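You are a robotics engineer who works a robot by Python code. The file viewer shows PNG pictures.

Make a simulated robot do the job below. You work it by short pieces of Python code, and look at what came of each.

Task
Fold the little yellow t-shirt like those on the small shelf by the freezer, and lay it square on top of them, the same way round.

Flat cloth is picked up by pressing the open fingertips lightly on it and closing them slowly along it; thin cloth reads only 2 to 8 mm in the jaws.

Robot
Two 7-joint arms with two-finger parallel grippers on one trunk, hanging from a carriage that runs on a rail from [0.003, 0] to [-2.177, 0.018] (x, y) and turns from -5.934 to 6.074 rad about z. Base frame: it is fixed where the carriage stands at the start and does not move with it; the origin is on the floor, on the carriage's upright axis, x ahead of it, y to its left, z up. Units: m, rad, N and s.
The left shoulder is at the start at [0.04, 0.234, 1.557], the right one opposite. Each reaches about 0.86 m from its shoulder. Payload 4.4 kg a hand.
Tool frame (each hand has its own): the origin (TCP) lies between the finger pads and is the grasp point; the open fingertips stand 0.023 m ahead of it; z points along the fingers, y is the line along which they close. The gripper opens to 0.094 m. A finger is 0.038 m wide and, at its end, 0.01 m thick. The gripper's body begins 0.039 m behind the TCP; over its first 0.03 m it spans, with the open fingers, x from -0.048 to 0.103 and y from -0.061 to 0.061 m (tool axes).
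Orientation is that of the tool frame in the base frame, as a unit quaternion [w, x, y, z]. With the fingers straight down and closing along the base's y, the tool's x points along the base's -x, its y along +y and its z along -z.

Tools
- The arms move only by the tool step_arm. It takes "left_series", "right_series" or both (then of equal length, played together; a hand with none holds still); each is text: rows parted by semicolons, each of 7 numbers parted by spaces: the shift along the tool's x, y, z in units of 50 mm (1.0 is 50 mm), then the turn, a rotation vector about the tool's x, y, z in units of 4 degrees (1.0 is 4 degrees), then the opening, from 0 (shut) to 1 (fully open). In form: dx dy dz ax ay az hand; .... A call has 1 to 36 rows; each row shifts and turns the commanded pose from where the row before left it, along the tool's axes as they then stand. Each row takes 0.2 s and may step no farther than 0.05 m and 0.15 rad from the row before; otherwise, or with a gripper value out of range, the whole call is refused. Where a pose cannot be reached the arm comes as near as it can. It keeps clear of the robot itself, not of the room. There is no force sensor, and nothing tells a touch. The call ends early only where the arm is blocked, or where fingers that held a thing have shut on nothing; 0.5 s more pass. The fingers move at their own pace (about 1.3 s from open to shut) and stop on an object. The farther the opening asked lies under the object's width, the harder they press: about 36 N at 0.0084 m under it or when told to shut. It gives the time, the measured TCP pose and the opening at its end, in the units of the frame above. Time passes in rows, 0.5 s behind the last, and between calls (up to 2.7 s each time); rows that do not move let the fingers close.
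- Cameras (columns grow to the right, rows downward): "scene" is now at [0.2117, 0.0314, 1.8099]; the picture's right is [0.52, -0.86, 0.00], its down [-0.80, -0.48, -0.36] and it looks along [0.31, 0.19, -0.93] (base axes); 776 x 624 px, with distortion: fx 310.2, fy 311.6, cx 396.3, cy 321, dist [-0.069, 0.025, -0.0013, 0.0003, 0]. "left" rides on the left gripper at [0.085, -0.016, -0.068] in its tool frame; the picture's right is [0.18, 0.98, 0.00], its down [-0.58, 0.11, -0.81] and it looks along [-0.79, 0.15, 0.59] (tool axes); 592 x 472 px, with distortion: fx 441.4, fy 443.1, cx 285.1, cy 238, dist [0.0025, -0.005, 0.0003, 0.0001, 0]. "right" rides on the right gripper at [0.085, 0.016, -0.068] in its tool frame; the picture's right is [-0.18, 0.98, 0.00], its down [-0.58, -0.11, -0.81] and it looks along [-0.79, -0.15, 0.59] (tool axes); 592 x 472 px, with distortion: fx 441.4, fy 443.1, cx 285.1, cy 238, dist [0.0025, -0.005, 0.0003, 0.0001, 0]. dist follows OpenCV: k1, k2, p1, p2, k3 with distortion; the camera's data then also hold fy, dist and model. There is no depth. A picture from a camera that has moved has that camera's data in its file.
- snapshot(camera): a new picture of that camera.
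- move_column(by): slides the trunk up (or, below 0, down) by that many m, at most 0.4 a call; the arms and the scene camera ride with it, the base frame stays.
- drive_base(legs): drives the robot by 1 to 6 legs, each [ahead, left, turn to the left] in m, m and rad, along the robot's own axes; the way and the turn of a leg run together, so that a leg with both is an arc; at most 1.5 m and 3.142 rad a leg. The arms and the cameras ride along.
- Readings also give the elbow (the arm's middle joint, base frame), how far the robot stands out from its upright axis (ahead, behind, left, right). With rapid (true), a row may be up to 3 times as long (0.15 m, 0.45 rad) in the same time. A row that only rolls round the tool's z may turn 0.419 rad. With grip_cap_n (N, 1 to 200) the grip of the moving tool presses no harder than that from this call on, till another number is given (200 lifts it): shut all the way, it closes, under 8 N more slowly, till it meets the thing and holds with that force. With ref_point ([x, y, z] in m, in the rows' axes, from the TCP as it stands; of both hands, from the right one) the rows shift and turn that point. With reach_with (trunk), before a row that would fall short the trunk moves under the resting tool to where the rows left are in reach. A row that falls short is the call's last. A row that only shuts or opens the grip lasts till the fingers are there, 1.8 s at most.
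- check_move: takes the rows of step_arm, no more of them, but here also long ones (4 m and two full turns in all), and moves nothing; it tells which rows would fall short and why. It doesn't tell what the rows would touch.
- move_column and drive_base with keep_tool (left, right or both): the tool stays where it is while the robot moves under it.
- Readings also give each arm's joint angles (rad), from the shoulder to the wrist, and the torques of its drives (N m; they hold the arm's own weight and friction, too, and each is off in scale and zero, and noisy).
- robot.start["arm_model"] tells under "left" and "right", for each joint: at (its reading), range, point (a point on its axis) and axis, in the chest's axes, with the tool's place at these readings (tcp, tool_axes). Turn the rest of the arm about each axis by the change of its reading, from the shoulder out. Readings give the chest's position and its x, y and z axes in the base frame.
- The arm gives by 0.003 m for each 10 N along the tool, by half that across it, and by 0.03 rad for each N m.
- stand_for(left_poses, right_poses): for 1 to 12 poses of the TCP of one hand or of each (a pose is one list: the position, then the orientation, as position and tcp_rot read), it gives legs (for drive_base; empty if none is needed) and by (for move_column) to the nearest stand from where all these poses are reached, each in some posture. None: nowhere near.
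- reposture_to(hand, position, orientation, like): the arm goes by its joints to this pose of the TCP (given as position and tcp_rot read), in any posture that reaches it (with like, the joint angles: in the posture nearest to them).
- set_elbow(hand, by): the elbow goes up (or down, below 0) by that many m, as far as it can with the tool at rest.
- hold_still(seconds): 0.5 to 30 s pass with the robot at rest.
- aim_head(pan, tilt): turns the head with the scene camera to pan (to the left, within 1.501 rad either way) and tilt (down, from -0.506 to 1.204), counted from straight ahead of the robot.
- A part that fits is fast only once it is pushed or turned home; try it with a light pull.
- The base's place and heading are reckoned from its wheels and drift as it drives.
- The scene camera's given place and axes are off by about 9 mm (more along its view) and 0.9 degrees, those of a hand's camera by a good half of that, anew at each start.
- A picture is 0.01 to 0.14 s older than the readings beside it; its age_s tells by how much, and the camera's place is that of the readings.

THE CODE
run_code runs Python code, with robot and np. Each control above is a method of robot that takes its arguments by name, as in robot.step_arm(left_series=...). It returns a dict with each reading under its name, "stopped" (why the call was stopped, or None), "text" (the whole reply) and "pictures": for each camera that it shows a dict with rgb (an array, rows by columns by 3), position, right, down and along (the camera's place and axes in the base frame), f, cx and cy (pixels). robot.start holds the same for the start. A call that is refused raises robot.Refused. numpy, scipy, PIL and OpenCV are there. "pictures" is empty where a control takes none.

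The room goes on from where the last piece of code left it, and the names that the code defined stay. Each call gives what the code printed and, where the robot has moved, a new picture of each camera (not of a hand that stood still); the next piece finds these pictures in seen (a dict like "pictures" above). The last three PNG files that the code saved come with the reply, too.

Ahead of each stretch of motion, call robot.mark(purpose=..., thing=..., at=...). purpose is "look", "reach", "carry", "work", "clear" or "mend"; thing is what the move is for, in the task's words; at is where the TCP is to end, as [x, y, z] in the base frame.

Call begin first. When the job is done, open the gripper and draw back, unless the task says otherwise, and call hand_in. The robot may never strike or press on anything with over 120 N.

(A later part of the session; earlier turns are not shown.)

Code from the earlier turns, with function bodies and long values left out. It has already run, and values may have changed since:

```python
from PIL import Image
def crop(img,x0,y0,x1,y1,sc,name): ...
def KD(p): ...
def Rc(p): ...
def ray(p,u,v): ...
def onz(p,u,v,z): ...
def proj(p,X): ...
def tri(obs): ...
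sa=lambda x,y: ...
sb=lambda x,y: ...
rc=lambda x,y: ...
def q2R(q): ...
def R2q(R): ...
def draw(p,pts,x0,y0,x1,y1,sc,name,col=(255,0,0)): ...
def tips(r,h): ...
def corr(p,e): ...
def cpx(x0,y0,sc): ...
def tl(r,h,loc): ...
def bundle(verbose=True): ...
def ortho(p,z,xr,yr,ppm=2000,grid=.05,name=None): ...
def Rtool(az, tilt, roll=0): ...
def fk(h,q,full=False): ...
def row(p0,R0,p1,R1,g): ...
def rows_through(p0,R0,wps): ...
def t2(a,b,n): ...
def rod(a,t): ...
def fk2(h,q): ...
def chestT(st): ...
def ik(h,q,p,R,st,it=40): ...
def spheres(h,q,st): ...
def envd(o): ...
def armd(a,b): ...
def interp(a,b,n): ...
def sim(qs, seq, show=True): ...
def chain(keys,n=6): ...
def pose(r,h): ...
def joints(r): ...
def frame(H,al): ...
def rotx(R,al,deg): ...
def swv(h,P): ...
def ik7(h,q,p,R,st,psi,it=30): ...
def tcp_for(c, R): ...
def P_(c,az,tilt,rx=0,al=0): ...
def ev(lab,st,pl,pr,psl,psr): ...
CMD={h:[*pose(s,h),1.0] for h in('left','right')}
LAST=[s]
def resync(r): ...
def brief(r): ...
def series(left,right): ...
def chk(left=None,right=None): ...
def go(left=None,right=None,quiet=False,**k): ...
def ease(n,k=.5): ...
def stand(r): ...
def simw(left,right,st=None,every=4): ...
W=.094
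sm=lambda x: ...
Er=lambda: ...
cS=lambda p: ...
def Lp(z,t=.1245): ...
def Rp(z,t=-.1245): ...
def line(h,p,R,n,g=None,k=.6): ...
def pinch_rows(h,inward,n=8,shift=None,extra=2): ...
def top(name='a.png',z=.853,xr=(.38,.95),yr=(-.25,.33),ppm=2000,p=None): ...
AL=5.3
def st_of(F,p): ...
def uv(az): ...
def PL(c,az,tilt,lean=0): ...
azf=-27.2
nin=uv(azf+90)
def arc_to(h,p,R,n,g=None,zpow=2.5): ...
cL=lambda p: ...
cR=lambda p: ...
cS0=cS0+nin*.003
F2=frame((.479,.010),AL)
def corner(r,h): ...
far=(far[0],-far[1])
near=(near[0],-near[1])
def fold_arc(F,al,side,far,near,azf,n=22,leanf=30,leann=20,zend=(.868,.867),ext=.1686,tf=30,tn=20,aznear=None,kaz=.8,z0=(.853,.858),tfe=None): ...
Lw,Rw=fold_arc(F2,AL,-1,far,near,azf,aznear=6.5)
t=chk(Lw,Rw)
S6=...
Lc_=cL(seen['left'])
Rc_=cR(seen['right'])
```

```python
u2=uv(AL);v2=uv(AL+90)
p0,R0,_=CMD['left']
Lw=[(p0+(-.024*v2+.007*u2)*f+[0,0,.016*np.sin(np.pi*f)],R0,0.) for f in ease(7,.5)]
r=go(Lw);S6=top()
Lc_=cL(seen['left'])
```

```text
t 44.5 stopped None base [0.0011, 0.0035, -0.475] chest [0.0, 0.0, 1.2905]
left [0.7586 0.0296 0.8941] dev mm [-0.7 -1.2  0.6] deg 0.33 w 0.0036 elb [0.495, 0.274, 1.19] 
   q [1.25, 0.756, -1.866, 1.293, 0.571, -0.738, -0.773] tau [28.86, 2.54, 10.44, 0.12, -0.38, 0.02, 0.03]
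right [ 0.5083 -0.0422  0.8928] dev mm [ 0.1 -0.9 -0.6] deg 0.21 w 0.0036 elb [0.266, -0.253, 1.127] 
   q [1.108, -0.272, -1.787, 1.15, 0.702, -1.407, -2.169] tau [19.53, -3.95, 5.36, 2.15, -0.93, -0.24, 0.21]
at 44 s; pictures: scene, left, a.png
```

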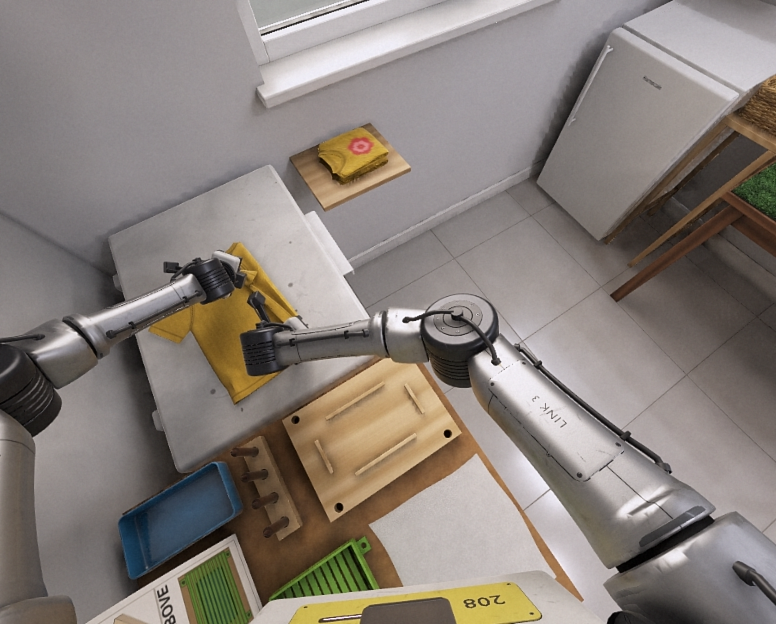

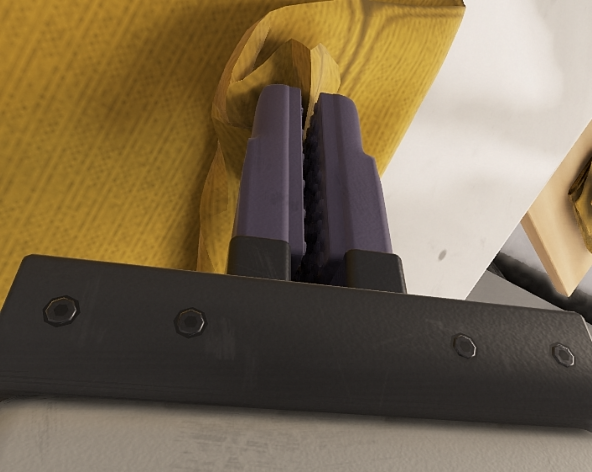

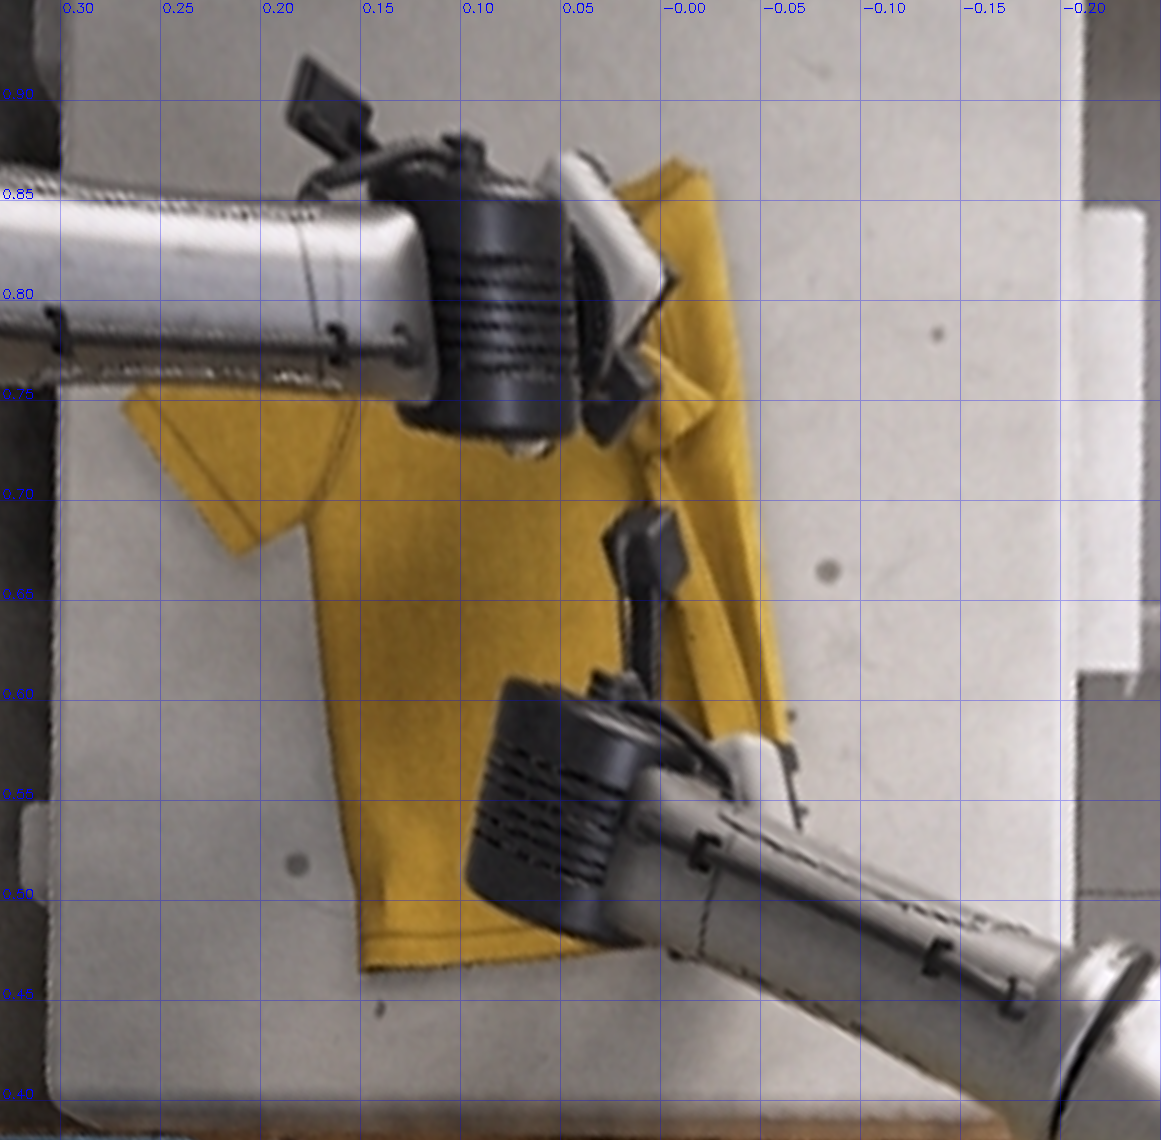

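```python
robot.mark(purpose="mend",thing="right side fold of the yellow t-shirt (re-lay the crease)",at=[float(v) for v in CMD['left'][0]])
def flap(th,rf,sf,b=.086,rn=.0215):
    f=th/np.pi
    cf=F2(sf,-(b+rf*np.cos(th)),.853+.014*f+rf*np.sin(th)*.93)
    cn=F2(near[0],-(.0843-.006*np.sin(th)+(near[1]-.0843+.006*np.sin(th))*np.cos(th)),.858+.009*f+.92*.026*np.sin(th))
    return (*PL(cf,AL+(azf-AL)*(1-1.8*(1-np.cos(th))/2),30+8*np.sin(th),-30*sm(f)),0.),(*PL(cn,6.5,20,-20*sm(f)),0.)
Lw=[];Rw=[]
for f in ease(13,.5):
    a,b=flap(np.radians(180-140*f),.066+.018*np.sin(min(1,f*2)*np.pi/2)-.003*f,.283-.006*f);Lw.append(a);Rw.append(b)
for f in ease(15,.5):
    a,b=flap(np.radians(40+140*f),.081-.013*f,.277+.008*f);Lw.append(a);Rw.append(b)
simw(Lw,Rw,every=12)
r=go(Lw,Rw);S6=top()
```

```text
0       err 0.000 0.000 arms 0.025 L lid 0.049 R lid 0.060 elb [0.49 0.28 1.19] [ 0.27 -0.25  1.13] [ 1.3  0.8 -1.9  1.3  0.6 -0.8 -0.8] [ 1.1 -0.3 -1.8  1.2  0.7 -1.4 -2.2]
12      err 0.000 0.000 arms 0.038 L lid 0.104 R lid 0.081 elb [0.51 0.15 1.23] [ 0.25 -0.33  1.12] [ 1.4  0.4 -2.1  1.   1.2 -0.6 -2. ] [ 1.1 -0.1 -1.6  1.3  0.8 -1.2 -2.2]
24      err 0.000 0.000 arms 0.022 L lid 0.065 R lid 0.066 elb [0.5  0.28 1.2 ] [ 0.27 -0.25  1.13] [ 1.3  0.8 -1.9  1.3  0.6 -0.8 -0.8] [ 1.1 -0.3 -1.8  1.2  0.7 -1.4 -2.2]
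27      err 0.000 0.000 arms 0.029 L lid 0.043 R lid 0.057 elb [0.5  0.27 1.19] [ 0.27 -0.25  1.13] [ 1.3  0.8 -1.9  1.3  0.6 -0.7 -0.8] [ 1.1 -0.3 -1.8  1.1  0.7 -1.4 -2.2]
worst [0.0002 0.0002] [0.0212 0.043  0.0574]
t 50.7 stopped None base [0.0011, 0.0035, -0.475] chest [0.0, 0.0, 1.2909]
left [0.7602 0.0334 0.893 ] dev mm [-0.8 -0.1  0.5] deg 0.23 w 0.0034 elb [0.494, 0.276, 1.19] 
   q [1.248, 0.759, -1.866, 1.286, 0.574, -0.728, -0.778] tau [27.94, 2.73, 10.29, -0.27, -0.24, 0.15, -0.01]
right [ 0.5082 -0.0427  0.8933] dev mm [ 0.  -1.4 -0.1] deg 0.47 w 0.0036 elb [0.266, -0.254, 1.127] 
   q [1.107, -0.271, -1.784, 1.152, 0.698, -1.41, -2.166] tau [19.57, -3.66, 5.36, 2.42, -0.88, -0.33, 0.22]
at 51 s; pictures: scene, left, a.png
```

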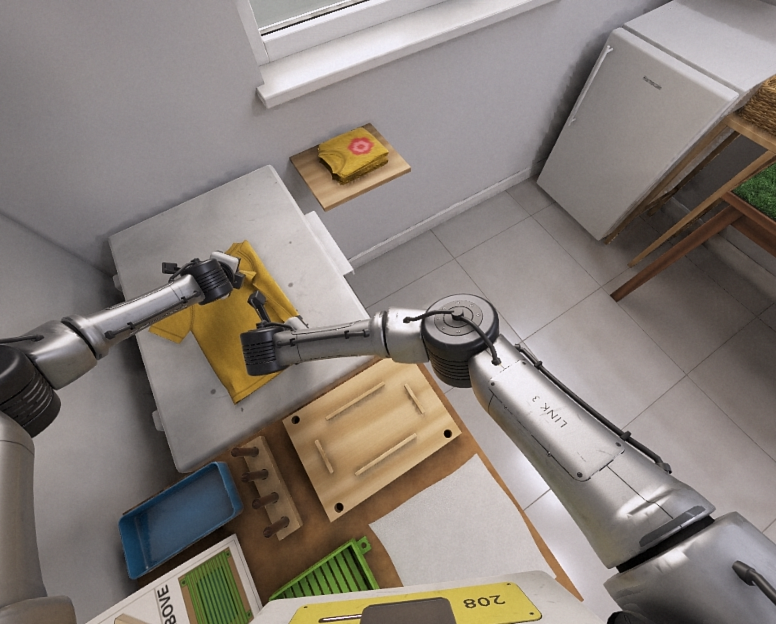

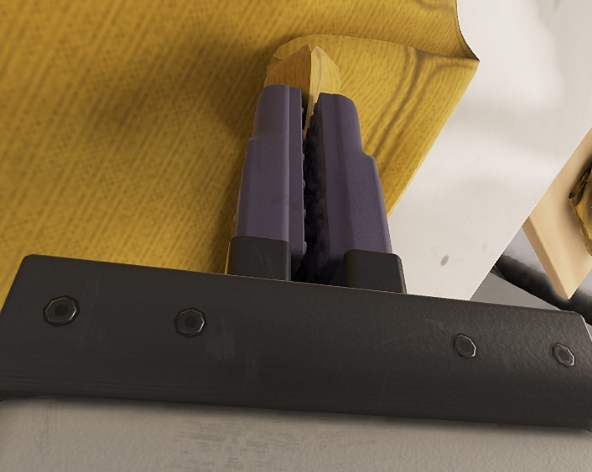

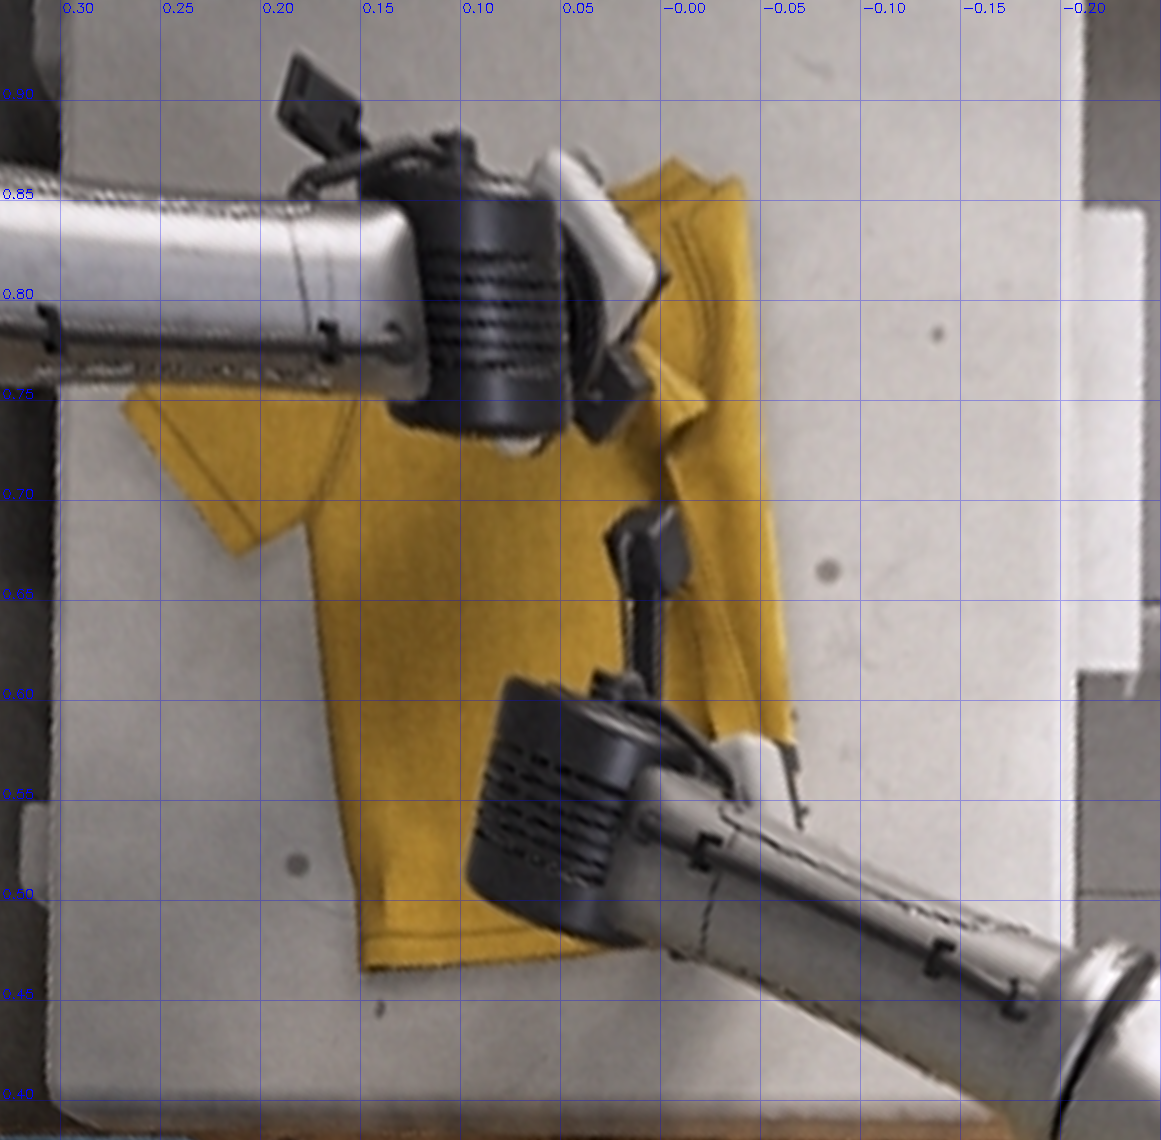

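```python
def release_sweep(h,az,tilt,lean,side,sweep=.045,zs=.8615,w=.03,rise=.06,nopen=5,nsw=5):
    # side=-1: flap came from the right; inward is az+90
    p0,R0,_=CMD[h];c0=p0+R0@np.array([-.019*min(1,np.sin(np.radians(tilt))/.3),0,.023]);inw=uv(az-90*side);out=[]
    for i in range(1,nopen+1):
        f=i/nopen;c=c0+inw*(w/2)*np.clip((i-1)/(nopen-1),0,1);c[2]=c0[2]+(zs-c0[2])*f*f
        out.append((*PL(c,az,tilt,lean*(1-f)),min(1,f*1.25)*w/W))
    for i in range(1,nsw+1):
        out.append((*PL(c+inw*sweep*i/nsw,az,tilt),w/W))
    c=c+inw*sweep
    for dz_,dd in((.012,.005),(.035,.008),(rise,.009)): out.append((*PL(c+inw*dd+[0,0,dz_],az,tilt),.042/W))
    return out
aze=AL+(azf-AL)*(1-1.8)
Lw=release_sweep('left',aze,30,-30,-1);Rw=release_sweep('right',6.5,20,-20,-1,sweep=.04)
simw(Lw,Rw,every=4)
robot.mark(purpose="clear",thing="right flap of the yellow t-shirt",at=[float(v) for v in Lw[-1][0]])
r=go(Lw,Rw);S6=top()
```

```text
0       err 0.000 0.000 arms 0.031 L lid 0.050 R lid 0.061 elb [0.5  0.26 1.2 ] [ 0.26 -0.26  1.12] [ 1.3  0.7 -1.9  1.2  0.7 -0.8 -0.9] [ 1.1 -0.2 -1.8  1.2  0.7 -1.4 -2.2]
4       err 0.000 0.000 arms 0.042 L lid 0.066 R lid 0.069 elb [0.51 0.2  1.2 ] [ 0.25 -0.29  1.11] [ 1.3  0.6 -2.   1.   1.1 -1.1 -1.3] [ 1.1 -0.2 -1.7  1.2  0.8 -1.2 -2.2]
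8       err 0.000 0.000 arms 0.028 L lid 0.066 R lid 0.069 elb [0.51 0.24 1.21] [ 0.25 -0.26  1.11] [ 1.4  0.7 -2.   1.2  1.  -1.1 -1.2] [ 1.  -0.2 -1.7  1.2  0.8 -1.2 -2.2]
12      err 0.000 0.000 arms 0.021 L wall 0.099 R table 0.112 elb [0.51 0.28 1.25] [ 0.27 -0.26  1.13] [ 1.5  0.8 -2.   1.4  1.  -1.2 -1.2] [ 1.1 -0.2 -1.6  1.3  0.8 -1.3 -2.1]
worst [0.0002 0.0002] [0.0209 0.0499 0.0614]
t 53.8 stopped None base [0.0011, 0.0035, -0.475] chest [0.0, -0.0001, 1.2905]
left [0.7318 0.0794 0.9515] dev mm [-1.  -0.5  0.6] deg 0.22 w 0.042 elb [0.506, 0.2761, 1.252] 
   q [1.484, 0.777, -2.025, 1.398, 1.021, -1.162, -1.234] tau [28.37, 0.46, 10.53, -1.1, -0.26, -0.24, -0.09]
right [0.5024 0.0111 0.9497] dev mm [ 0.4 -1.6  0.1] deg 0.49 w 0.0417 elb [0.267, -0.266, 1.131] 
   q [1.11, -0.241, -1.602, 1.285, 0.826, -1.33, -2.136] tau [20.3, -4.88, 5.96, 3.19, -0.66, 0.12, 0.19]
at 54 s; pictures: scene, right, left, a.png
```

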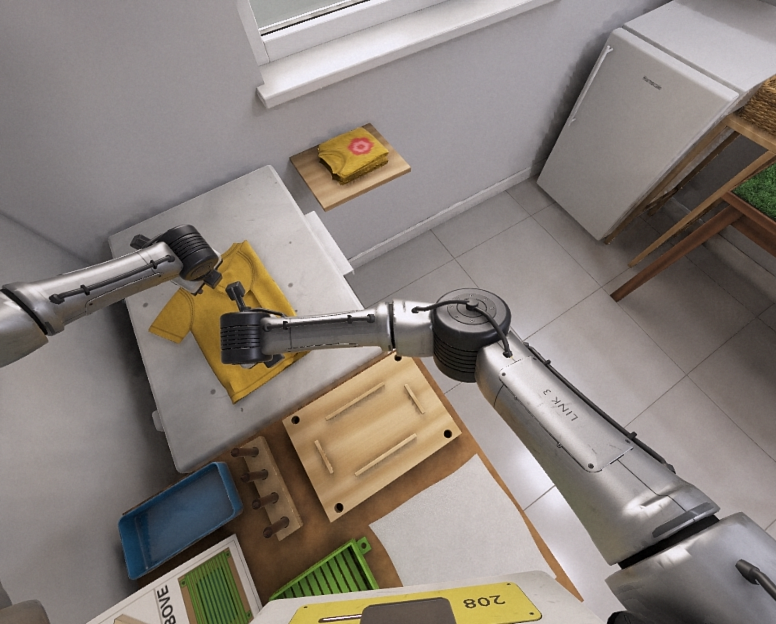

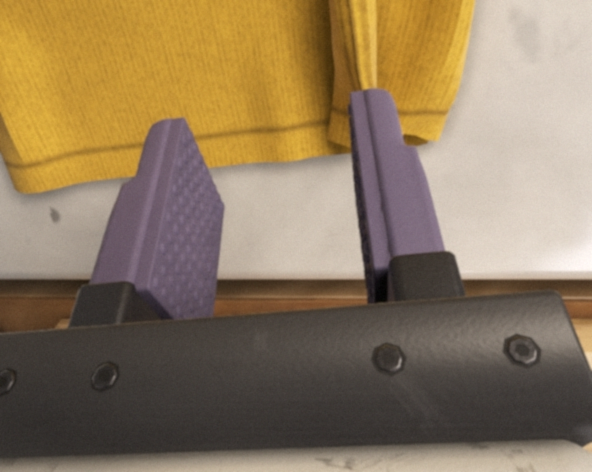

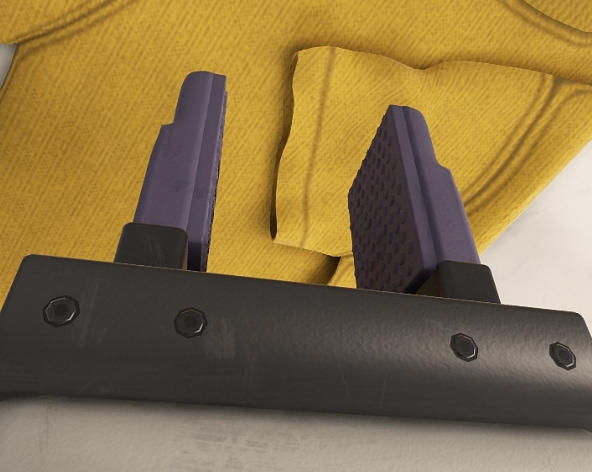

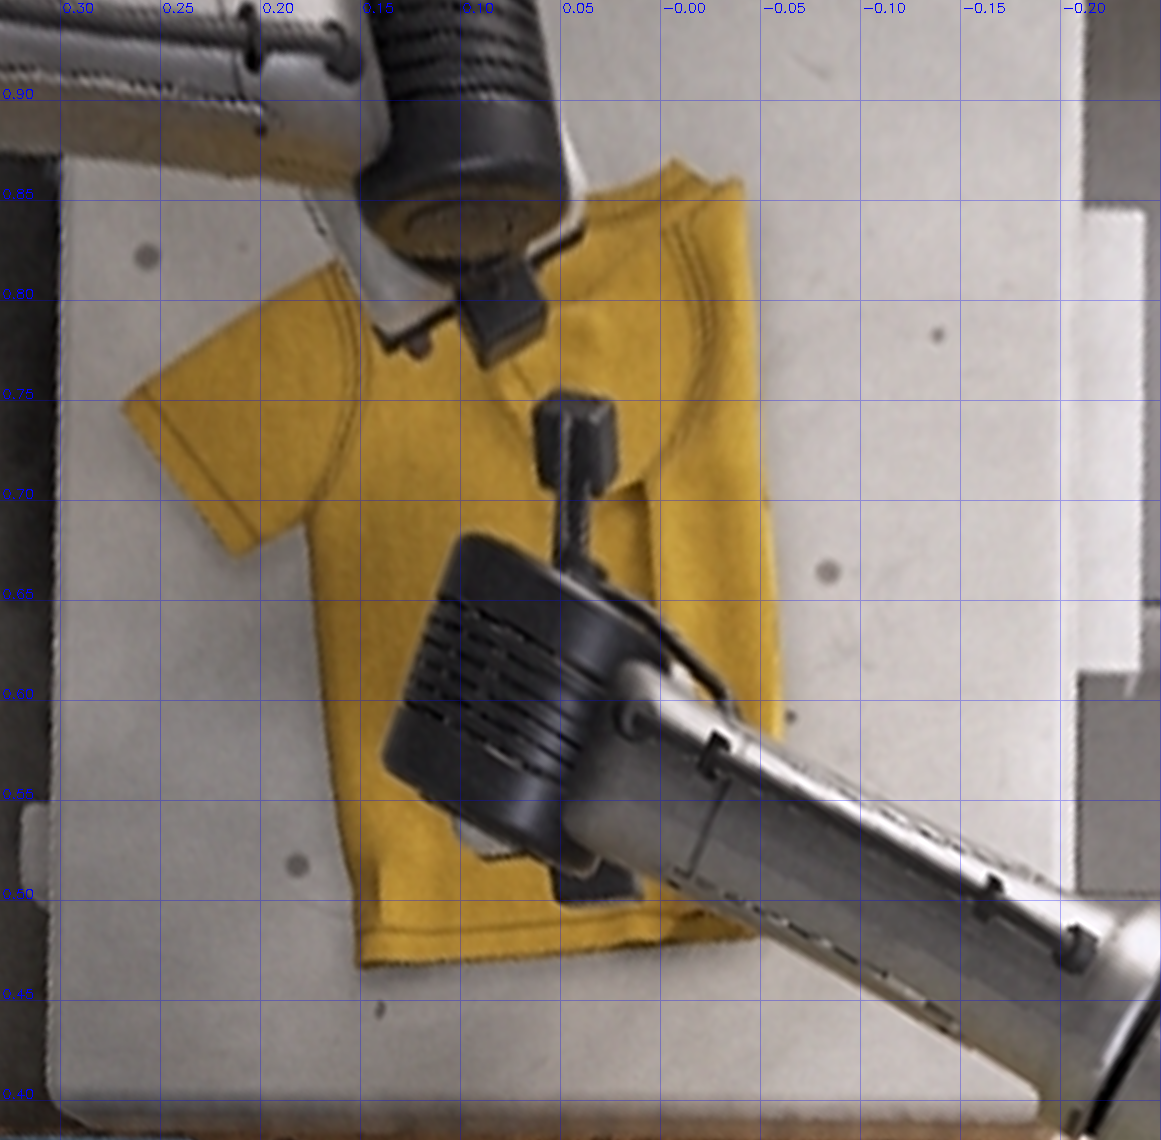

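```python
i1=ortho(cR(seen['right']),.856,(.43,.62),(-.10,.18),3500,grid=.025);Image.fromarray(i1).save('a.png')
i2=ortho(cL(seen['left']),.857,(.66,.9),(-.08,.2),3500,grid=.025);Image.fromarray(i2).save('b.png')
crop(seen['right']['rgb'],290,0,500,180,5,'c.png')
```

```text
at 54 s; pictures: a.png, b.png, c.png
```

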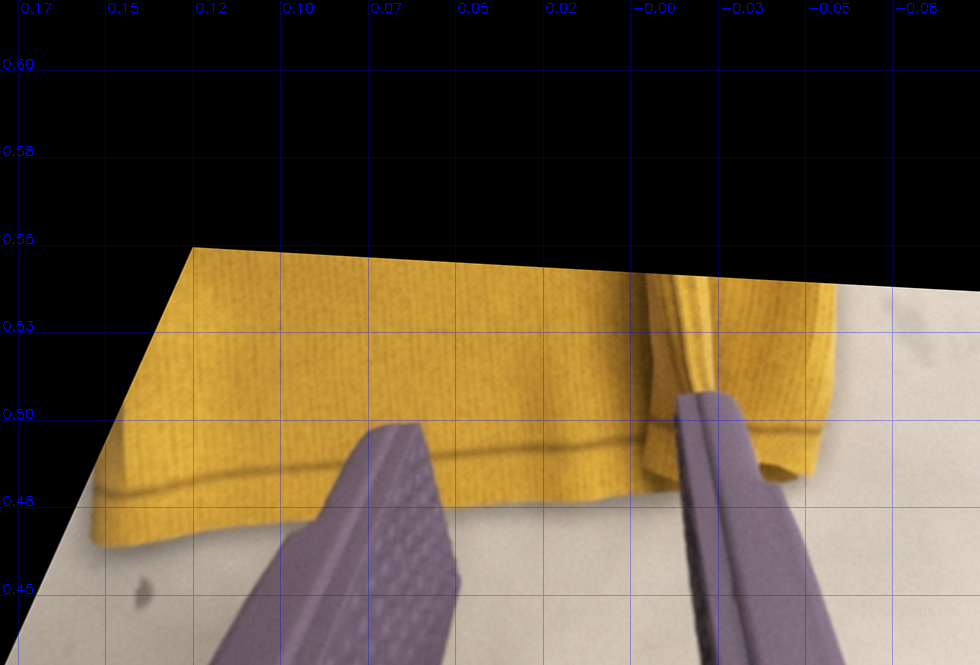

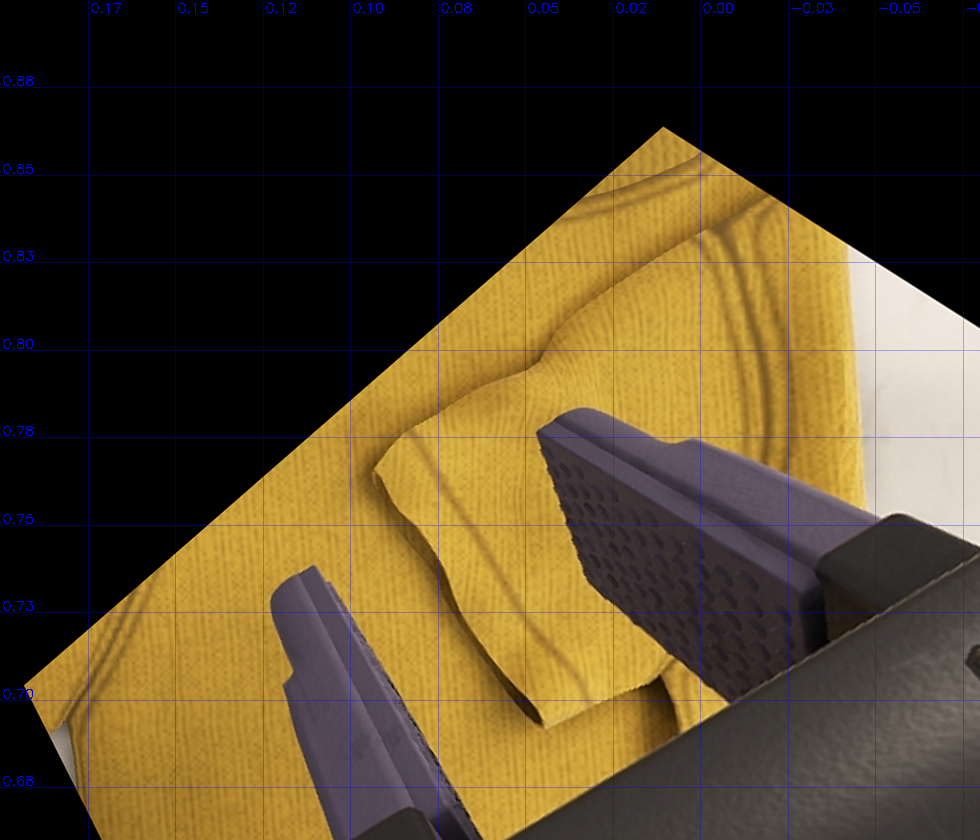

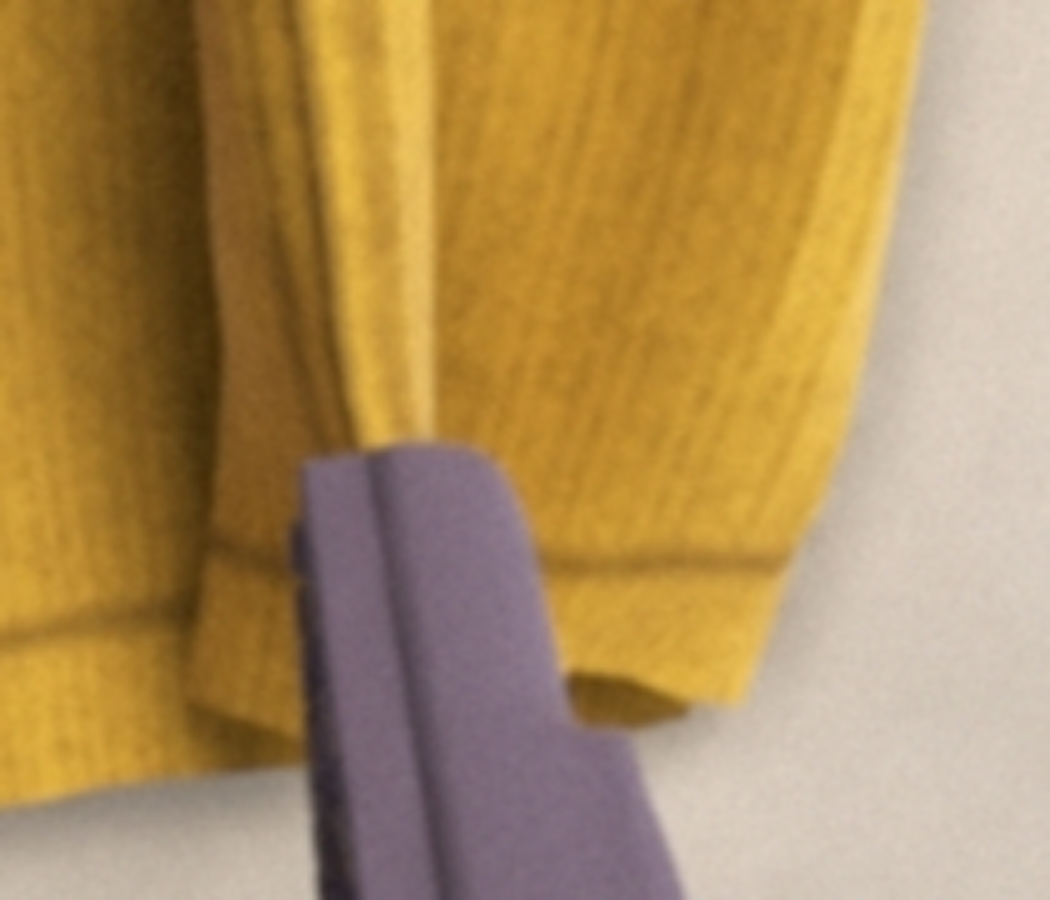

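```python
AL=4.5;F3=frame((.479,.010),AL)
cuff=np.array([.709,.2405,0]);azf=36.9;nin=uv(azf-90)
cS0=cuff+nin*.026;cS1=cuff+nin*.0445
far=st_of(F3,cS1);hemE=np.array([.482,.1525,0]);azn=4.5;nn=uv(azn-90);cH0=hemE+nn*.021;cH1=hemE+nn*.036;near=st_of(F3,cH1);print(far,near)
def fold2(F,al,side,far,near,azf,azn,n=22,leanf=25,leann=15,crf=.084,crn=.084,tf=25,tfe=32,tn=20,kaz=.6):
    Ls=[];Rs=[]
    for f in ease(n,.5):
        th=np.pi*f;o=[]
        for (s_,Lg),cr,al_,ds,ze in((far,crf,.0235,.008,.871),(near,crn,.003,0,.868)):
            te=2*cr+al_-Lg;b=(Lg+te)/2-.008*np.sin(th);rad=Lg-b
            o.append(F(s_+ds*f,side*(b+rad*np.cos(th)),.853+(ze-.853)*f+.92*rad*np.sin(th)))
        Ls.append((*PL(o[0],al+(azf-al)*(1-(1+kaz)*(1-np.cos(th))/2),tf+(tfe-tf)*f+8*np.sin(th),side*leanf*sm(f)),0.))
        Rs.append((*PL(o[1],azn,tn,side*leann*sm(f)),0.))
    return Ls,Rs
q0=joints(LAST[0]);st0=stand(LAST[0]);cl=tuple(CMD['left'][:2]);cr=tuple(CMD['right'][:2])
for st in((-10,1.29),(-14,1.29)):
    print(st)
    keys=[('now',st0,cl,cr),('turn',st,cl,cr),('over',st,PL(cS0+[0,0,.90],azf,25),PL(cH0+[0,0,.90],azn,20)),('sleeve',st,PL(cS0+[0,0,.852],azf,25),PL(cH0+[0,0,.852],azn,20)),('pinch',st,PL(cS1+[0,0,.852],azf,25),PL(cH1+[0,0,.852],azn,20))]
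    seq=chain(keys,8);Ls,Rs=fold2(F3,AL,1,far,near,azf,azn)
    Ls=[a[:2] for a in Ls];Rs=[a[:2] for a in Rs]
    seq+=[('f%d'%i if i%7==0 else '',st,a,b) for i,(a,b) in enumerate(zip(Ls,Rs))]
    aze=AL-.6*(azf-AL)
    seq+=chain([('',st,Ls[-1],Rs[-1]),('sweep',st,PL(F3(far[0]-.01,-.04,.866),aze,32),PL(F3(near[0],0,.866),azn,20))])
    q,o=sim(q0,seq);print('worst',o[:,:2].max(0),o[:,2:].min(0))
```

```text
(np.float64(0.271220100700453), np.float64(0.17417126072324196)) (np.float64(0.014171173142417302), np.float64(0.1058253427697872))
(-10, 1.29)
now     err 0.000 0.000 arms 0.021 L wall 0.099 R table 0.112 elb [0.51 0.28 1.25] [ 0.27 -0.26  1.13] [ 1.5  0.8 -2.   1.4  1.  -1.2 -1.2] [ 1.1 -0.2 -1.6  1.3  0.8 -1.3 -2.1]
turn    err 0.000 0.000 arms 0.021 L lid 0.126 R table 0.112 elb [0.45 0.25 1.23] [ 0.33 -0.3   1.13] [ 1.4  0.3 -2.   1.   1.1 -1.1 -1.5] [ 1.1  0.1 -1.6  1.6  0.8 -1.4 -1.9]
over    err 0.000 0.000 arms 0.051 L wall 0.034 R pegs 0.075 elb [0.43 0.34 1.22] [ 0.33 -0.18  1.12] [ 1.4  0.6 -2.   1.1  1.2 -1.  -1.6] [ 1.1 -0.2 -1.6  1.2  0.7 -1.4 -1.9]
sleeve  err 0.000 0.000 arms 0.051 L wall 0.054 R pegs 0.036 elb [0.43 0.32 1.19] [ 0.31 -0.17  1.1 ] [ 1.3  0.5 -2.   0.9  1.2 -1.  -1.6] [ 1.  -0.3 -1.6  1.1  0.7 -1.3 -1.9]
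pinch   err 0.000 0.000 arms 0.060 L lid 0.058 R pegs 0.038 elb [0.43 0.3  1.19] [ 0.32 -0.18  1.1 ] [ 1.3  0.4 -1.9  0.9  1.2 -1.  -1.6] [ 1.  -0.2 -1.6  1.2  0.7 -1.3 -1.9]
f0      err 0.000 0.000 arms 0.059 L lid 0.065 R pegs 0.040 elb [0.43 0.3  1.19] [ 0.32 -0.18  1.1 ] [ 1.3  0.5 -2.   0.9  1.2 -1.  -1.6] [ 1.  -0.2 -1.6  1.2  0.7 -1.3 -1.9]
f7      err 0.000 0.000 arms 0.048 L wall 0.078 R pegs 0.066 elb [0.45 0.3  1.24] [ 0.32 -0.21  1.1 ] [ 1.5  0.4 -2.   1.1  1.  -1.1 -1.6] [ 1.  -0.1 -1.6  1.3  0.7 -1.3 -1.9]
f14     err 0.000 0.000 arms 0.026 L lid 0.109 R lid 0.080 elb [0.45 0.22 1.23] [ 0.32 -0.27  1.09] [ 1.5  0.2 -2.1  1.   1.  -1.  -2. ] [ 1.   0.  -1.5  1.4  0.8 -1.2 -1.9]
f21     err 0.000 0.000 arms 0.019 L lid 0.052 R lid 0.064 elb [0.44 0.18 1.19] [ 0.31 -0.27  1.08] [ 1.3  0.1 -2.1  0.7  1.  -0.9 -2.2] [ 1.   0.  -1.5  1.4  0.7 -1.1 -1.9]
sweep   err 0.000 0.000 arms 0.016 L lid 0.069 R lid 0.074 elb [0.44 0.2  1.18] [ 0.32 -0.29  1.1 ] [ 1.3  0.2 -1.9  0.8  1.2 -0.7 -2.3] [ 1.   0.1 -1.6  1.4  0.7 -1.3 -1.9]
worst [0.0002 0.0002] [0.0154 0.0337 0.0357]
(-14, 1.29)
now     err 0.000 0.000 arms 0.021 L wall 0.099 R table 0.112 elb [0.51 0.28 1.25] [ 0.27 -0.26  1.13] [ 1.5  0.8 -2.   1.4  1.  -1.2 -1.2] [ 1.1 -0.2 -1.6  1.3  0.8 -1.3 -2.1]
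turn    err 0.000 0.000 arms 0.021 L wall 0.119 R table 0.112 elb [0.46 0.26 1.23] [ 0.32 -0.29  1.13] [ 1.4  0.4 -2.   1.1  1.1 -1.1 -1.4] [ 1.1  0.  -1.6  1.5  0.8 -1.4 -2. ]
over    err 0.000 0.000 arms 0.051 L wall 0.024 R pegs 0.075 elb [0.44 0.35 1.23] [ 0.31 -0.17  1.12] [ 1.4  0.7 -2.   1.2  1.2 -1.  -1.5] [ 1.1 -0.3 -1.6  1.2  0.7 -1.4 -1.9]
sleeve  err 0.000 0.000 arms 0.051 L wall 0.043 R pegs 0.036 elb [0.44 0.33 1.2 ] [ 0.3  -0.16  1.1 ] [ 1.3  0.6 -2.   1.   1.2 -1.  -1.5] [ 1.  -0.3 -1.6  1.   0.7 -1.3 -1.9]
pinch   err 0.000 0.000 arms 0.060 L lid 0.058 R pegs 0.038 elb [0.45 0.31 1.2 ] [ 0.3  -0.17  1.1 ] [ 1.3  0.6 -2.   1.   1.2 -1.  -1.6] [ 1.  -0.3 -1.6  1.1  0.7 -1.3 -1.9]
f0      err 0.000 0.000 arms 0.059 L wall 0.059 R pegs 0.040 elb [0.45 0.32 1.2 ] [ 0.3  -0.18  1.1 ] [ 1.3  0.6 -2.   1.   1.2 -1.  -1.5] [ 1.  -0.3 -1.6  1.1  0.7 -1.3 -1.9]
f7      err 0.000 0.000 arms 0.048 L wall 0.069 R pegs 0.066 elb [0.46 0.31 1.25] [ 0.31 -0.21  1.1 ] [ 1.5  0.6 -2.   1.2  1.  -1.1 -1.6] [ 1.  -0.2 -1.6  1.2  0.7 -1.3 -1.9]
f14     err 0.000 0.000 arms 0.025 L lid 0.109 R lid 0.080 elb [0.47 0.23 1.24] [ 0.3  -0.26  1.09] [ 1.5  0.3 -2.1  1.1  0.9 -1.  -1.9] [ 1.  -0.1 -1.5  1.4  0.8 -1.2 -1.9]
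f21     err 0.000 0.000 arms 0.018 L lid 0.052 R lid 0.064 elb [0.46 0.19 1.2 ] [ 0.29 -0.26  1.08] [ 1.4  0.2 -2.2  0.9  1.  -0.9 -2.1] [ 1.  -0.1 -1.5  1.3  0.8 -1.1 -2. ]
sweep   err 0.000 0.000 arms 0.015 L lid 0.069 R lid 0.074 elb [0.46 0.21 1.19] [ 0.3  -0.28  1.1 ] [ 1.3  0.3 -2.   0.9  1.2 -0.7 -2.2] [ 1.  -0.  -1.6  1.4  0.7 -1.3 -2. ]
worst [0.0002 0.0002] [0.0143 0.0242 0.036 ]
at 54 s; pictures: none, as the robot has not moved
```

```python
pS,RS=PL(cS0+[0,0,.866],azf,25)
robot.mark(purpose="reach",thing="left sleeve and left hem corner of the yellow t-shirt",at=[float(v) for v in pS])
r=robot.drive_base(legs=[[0,0,float(np.radians(17.2))]],keep_tool='both');LAST[0]=r;brief(r)
Lw=arc_to('left',pS,RS,10,g=.042/W,zpow=1.6);Rw=arc_to('right',*PL(cH0+[0,0,.872],azn,20),10,g=.036/W,zpow=2)
simw(Lw,Rw,every=5)
if not r['stopped']: r=go(Lw,Rw)
i1=ortho(cR(seen['right']),.853,(.44,.58),(.06,.22),4000,grid=.02);i2=ortho(cL(seen['left']),.853,(.65,.79),(.15,.31),4000,grid=.02)
Image.fromarray(np.hstack([i1[:559,:639],i2[:559,:639]])).save('a.png')
```

```text
t 56.8 stopped None base [-0.0006, -0.0015, -0.173] chest [-0.0001, -0.0002, 1.2907]
left [0.7325 0.0776 0.9513] dev mm [-0.3 -2.3  0.4] deg 0.26 w 0.042 elb [0.449, 0.244, 1.223] 
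   q [1.417, 0.302, -1.939, 0.997, 1.098, -1.136, -1.473] tau [34.46, 0.42, 8.76, -1.27, -0.35, -0.05, -0.01]
right [0.5024 0.01   0.9492] dev mm [ 0.4 -2.7 -0.4] deg 0.15 w 0.0417 elb [0.33, -0.301, 1.125] 
   q [1.114, 0.096, -1.552, 1.559, 0.789, -1.407, -1.932] tau [20.95, -1.49, 6.12, 3.05, -0.8, 0.03, 0.18]
0       err 0.000 0.000 arms 0.022 L wall 0.124 R table 0.111 elb [0.45 0.25 1.22] [ 0.33 -0.29  1.13] [ 1.4  0.3 -1.9  1.   1.1 -1.1 -1.5] [ 1.1  0.1 -1.6  1.5  0.8 -1.4 -1.9]
5       err 0.000 0.000 arms 0.038 L wall 0.068 R pegs 0.084 elb [0.44 0.31 1.21] [ 0.33 -0.22  1.12] [ 1.4  0.5 -1.9  1.   1.1 -1.1 -1.5] [ 1.1 -0.1 -1.6  1.4  0.7 -1.4 -1.9]
9       err 0.000 0.000 arms 0.050 L wall 0.047 R pegs 0.051 elb [0.43 0.33 1.2 ] [ 0.32 -0.17  1.11] [ 1.3  0.5 -1.9  1.   1.2 -1.  -1.6] [ 1.  -0.2 -1.6  1.2  0.7 -1.3 -1.9]
worst [0.0002 0.0001] [0.0221 0.0466 0.051 ]
t 59.3 stopped None base [-0.0006, -0.0015, -0.173] chest [0.0, -0.0001, 1.2907]
left [0.7299 0.2222 0.8956] dev mm [-0.7 -2.   0.7] deg 0.39 w 0.042 elb [0.429, 0.328, 1.2] 
   q [1.332, 0.525, -1.93, 0.986, 1.154, -0.998, -1.578] tau [32.29, 1.15, 8.33, -1.13, -0.37, 0.1, 0.0]
right [0.4941 0.1305 0.8999] dev mm [ 0.5 -1.8 -0.2] deg 0.07 w 0.0358 elb [0.319, -0.173, 1.105] 
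   q [1.028, -0.239, -1.609, 1.168, 0.714, -1.337, -1.887] tau [20.26, -5.57, 5.01, 3.49, -0.89, -0.08, 0.27]
at 59 s; pictures: scene, right, left, a.png
```

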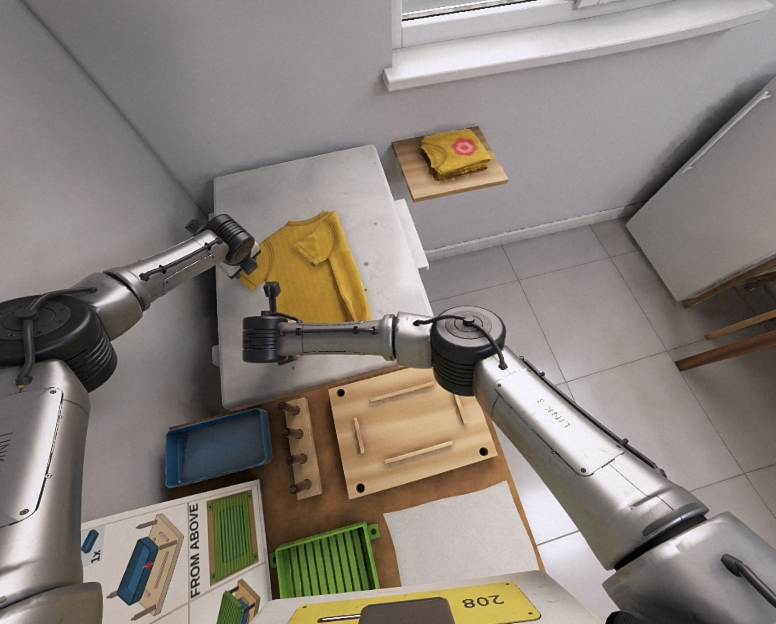

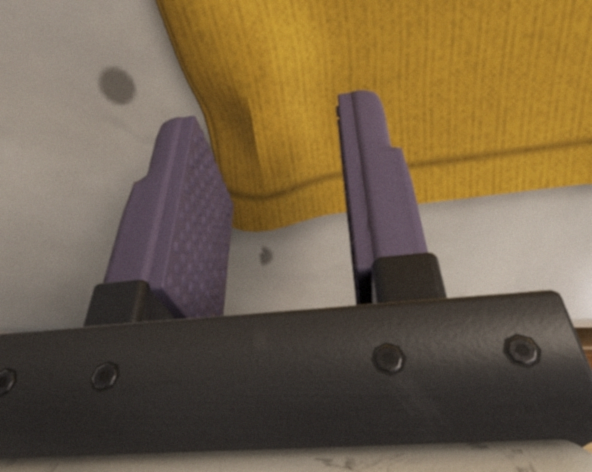

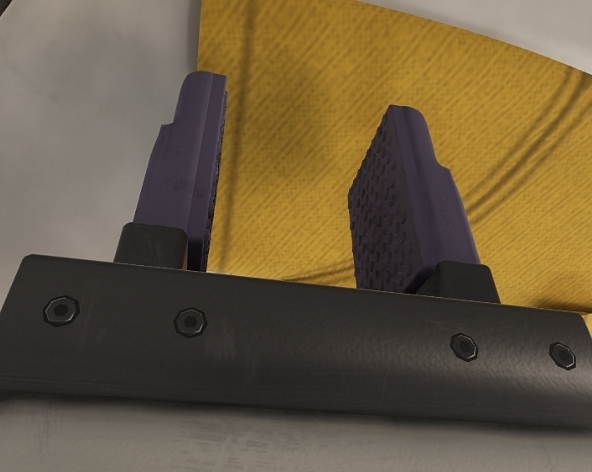

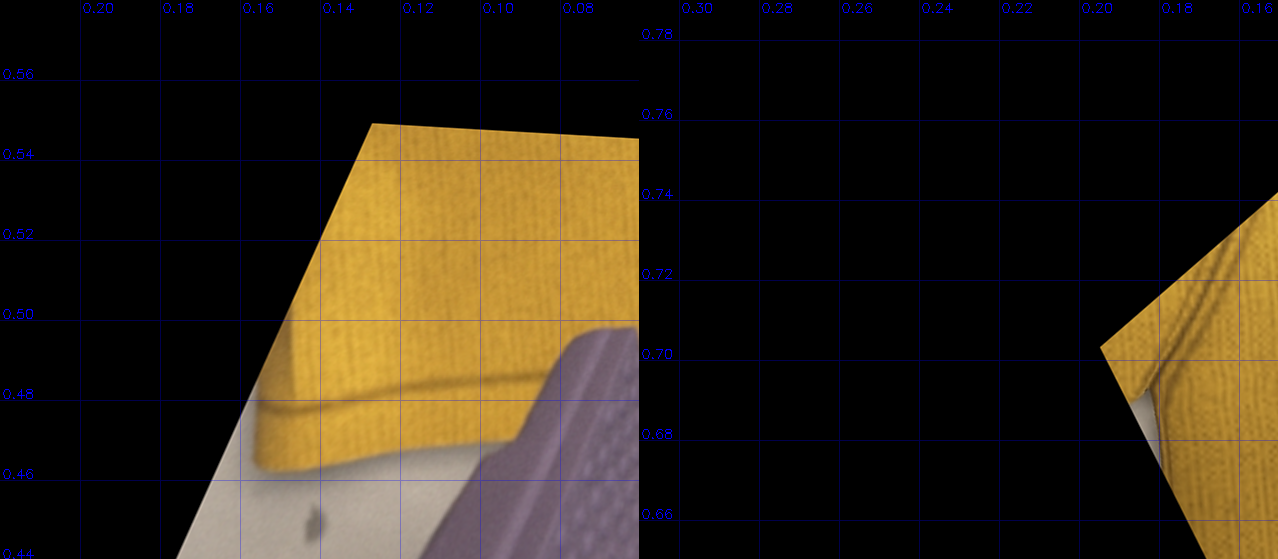

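```python
for h in CMD: CMD[h][0]=np.array(LAST[0][h+'_position'])
i1=ortho(cR(seen['right']),.853,(.44,.58),(.06,.22),4000,grid=.02);i2=ortho(cL(seen['left']),.853,(.65,.79),(.15,.31),4000,grid=.02)
Image.fromarray(np.hstack([i1[:559,:639],i2[:559,:639]])).save('a.png')
Lc_=cL(seen['left']);e1=onz(Lc_,201,2,.853);e2=onz(Lc_,198,68,.853);print(e1,e2,(e2-cuff)@nin)
S7=top('b.png',p=seen['scene'])
```

```text
[0.744  0.2717 0.853 ] [0.7299 0.2602 0.853 ] -0.003195972539928452
at 59 s; pictures: a.png, b.png
```

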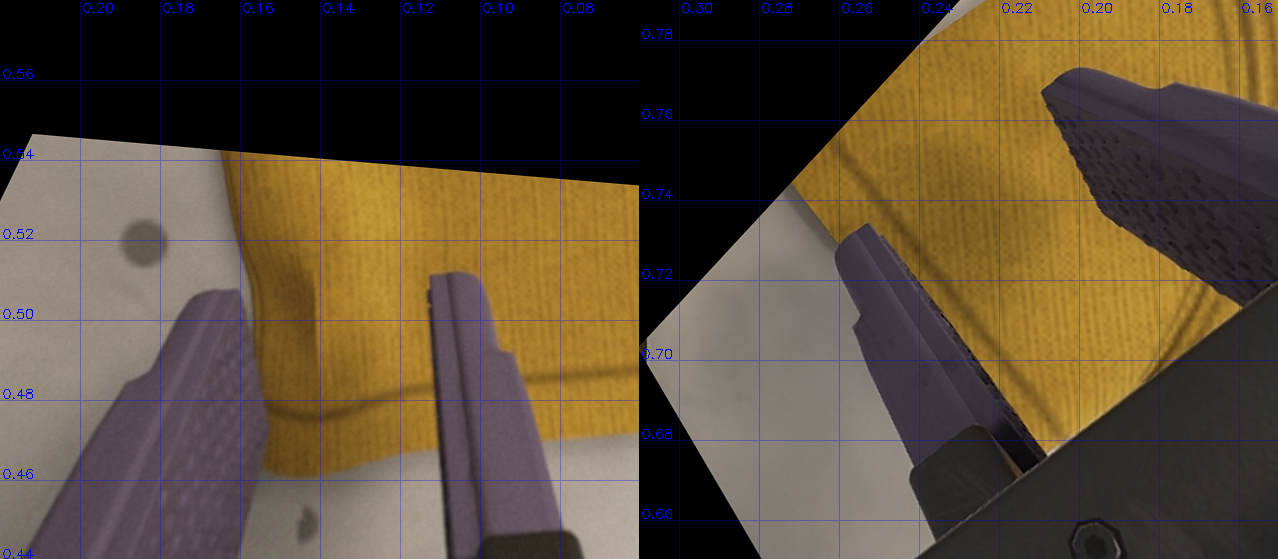

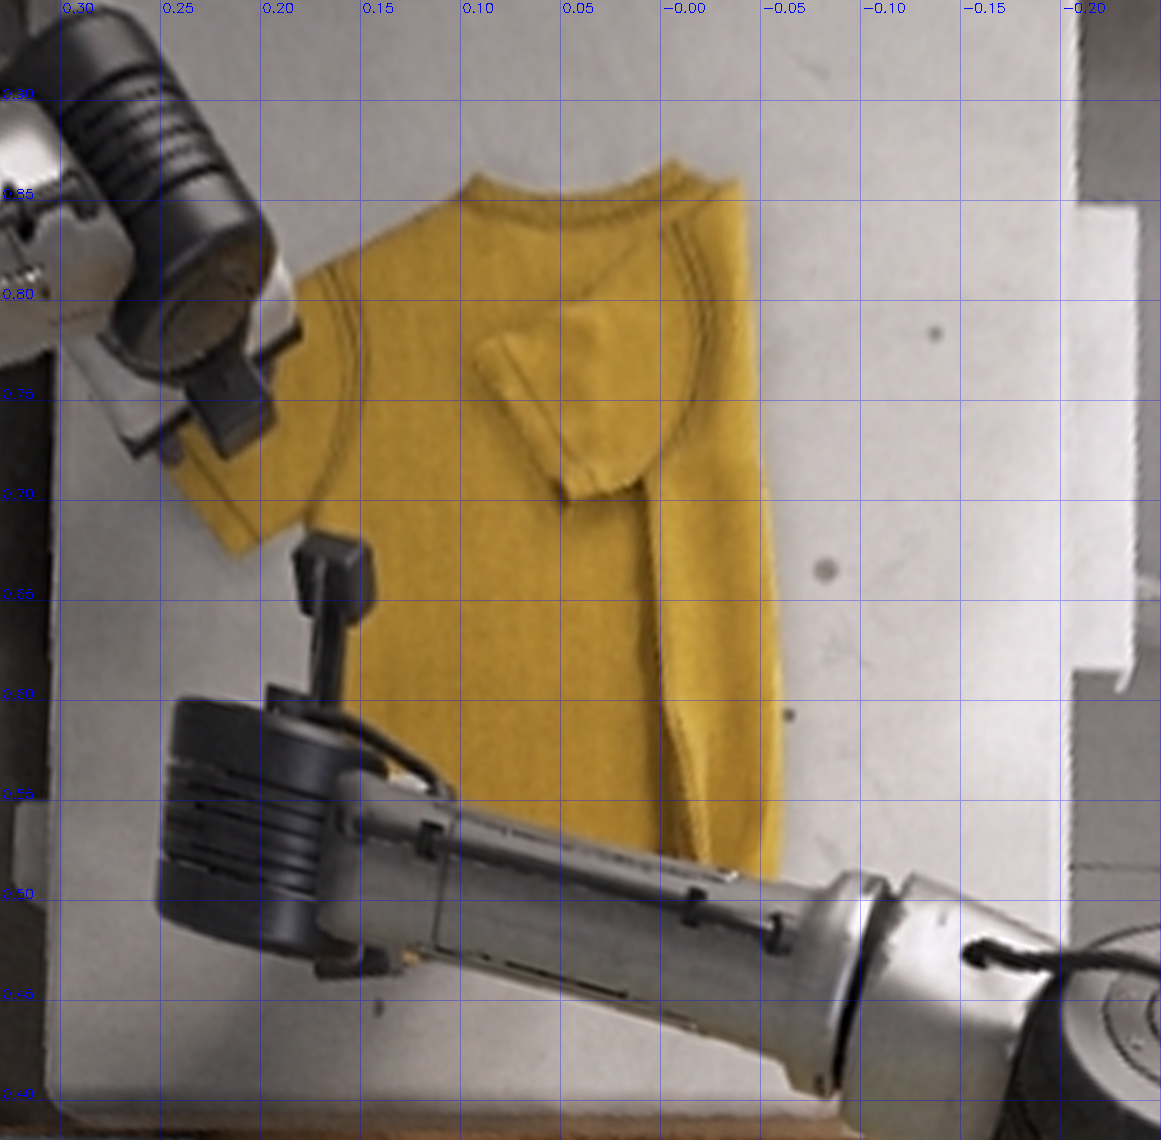

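```python
cS0=cuff+nin*.023;cH0=np.array([.481,.1335,0])
r=go(line('left',*PL(cS0+[0,0,.8505],azf,25),4),line('right',*PL(cH0+[0,0,.8503],azn,20),4))
r=go(pinch_rows('left',nin),pinch_rows('right',nn))
```

```text
t 60.4 stopped None base [-0.0006, -0.0015, -0.173] chest [0.0004, 0.0001, 1.2909]
left [0.7292 0.2265 0.8813] dev mm [ 0.4 -0.1  1.9] deg 0.39 w 0.042 elb [0.428, 0.325, 1.19] 
   q [1.302, 0.517, -1.927, 0.953, 1.147, -0.974, -1.585] tau [29.23, 1.2, 7.36, -1.63, -0.21, 0.05, -0.09]
right [0.4915 0.1347 0.8802] dev mm [0.5 0.4 1.8] deg 0.12 w 0.0358 elb [0.313, -0.166, 1.097] 
   q [0.997, -0.257, -1.63, 1.119, 0.693, -1.299, -1.89] tau [17.58, -3.99, 3.72, 2.75, -0.59, 0.08, 0.19]
t 63.0 stopped None base [-0.0006, -0.0015, -0.173] chest [0.0004, 0.0003, 1.2907]
left [0.7401 0.2134 0.8814] dev mm [0.2 1.6 2. ] deg 0.48 w 0.0053 elb [0.431, 0.304, 1.185] 
   q [1.292, 0.461, -1.908, 0.864, 1.171, -0.977, -1.63] tau [30.14, 0.57, 6.95, -0.95, -0.1, 0.2, -0.01]
right [0.4926 0.1204 0.8804] dev mm [0.4 1.6 2. ] deg 0.43 w 0.0036 elb [0.315, -0.182, 1.095] 
   q [1.002, -0.213, -1.628, 1.171, 0.691, -1.3, -1.888] tau [18.19, -3.4, 4.1, 2.57, -0.63, -0.24, 0.18]
at 63 s; pictures: scene, right, left
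```

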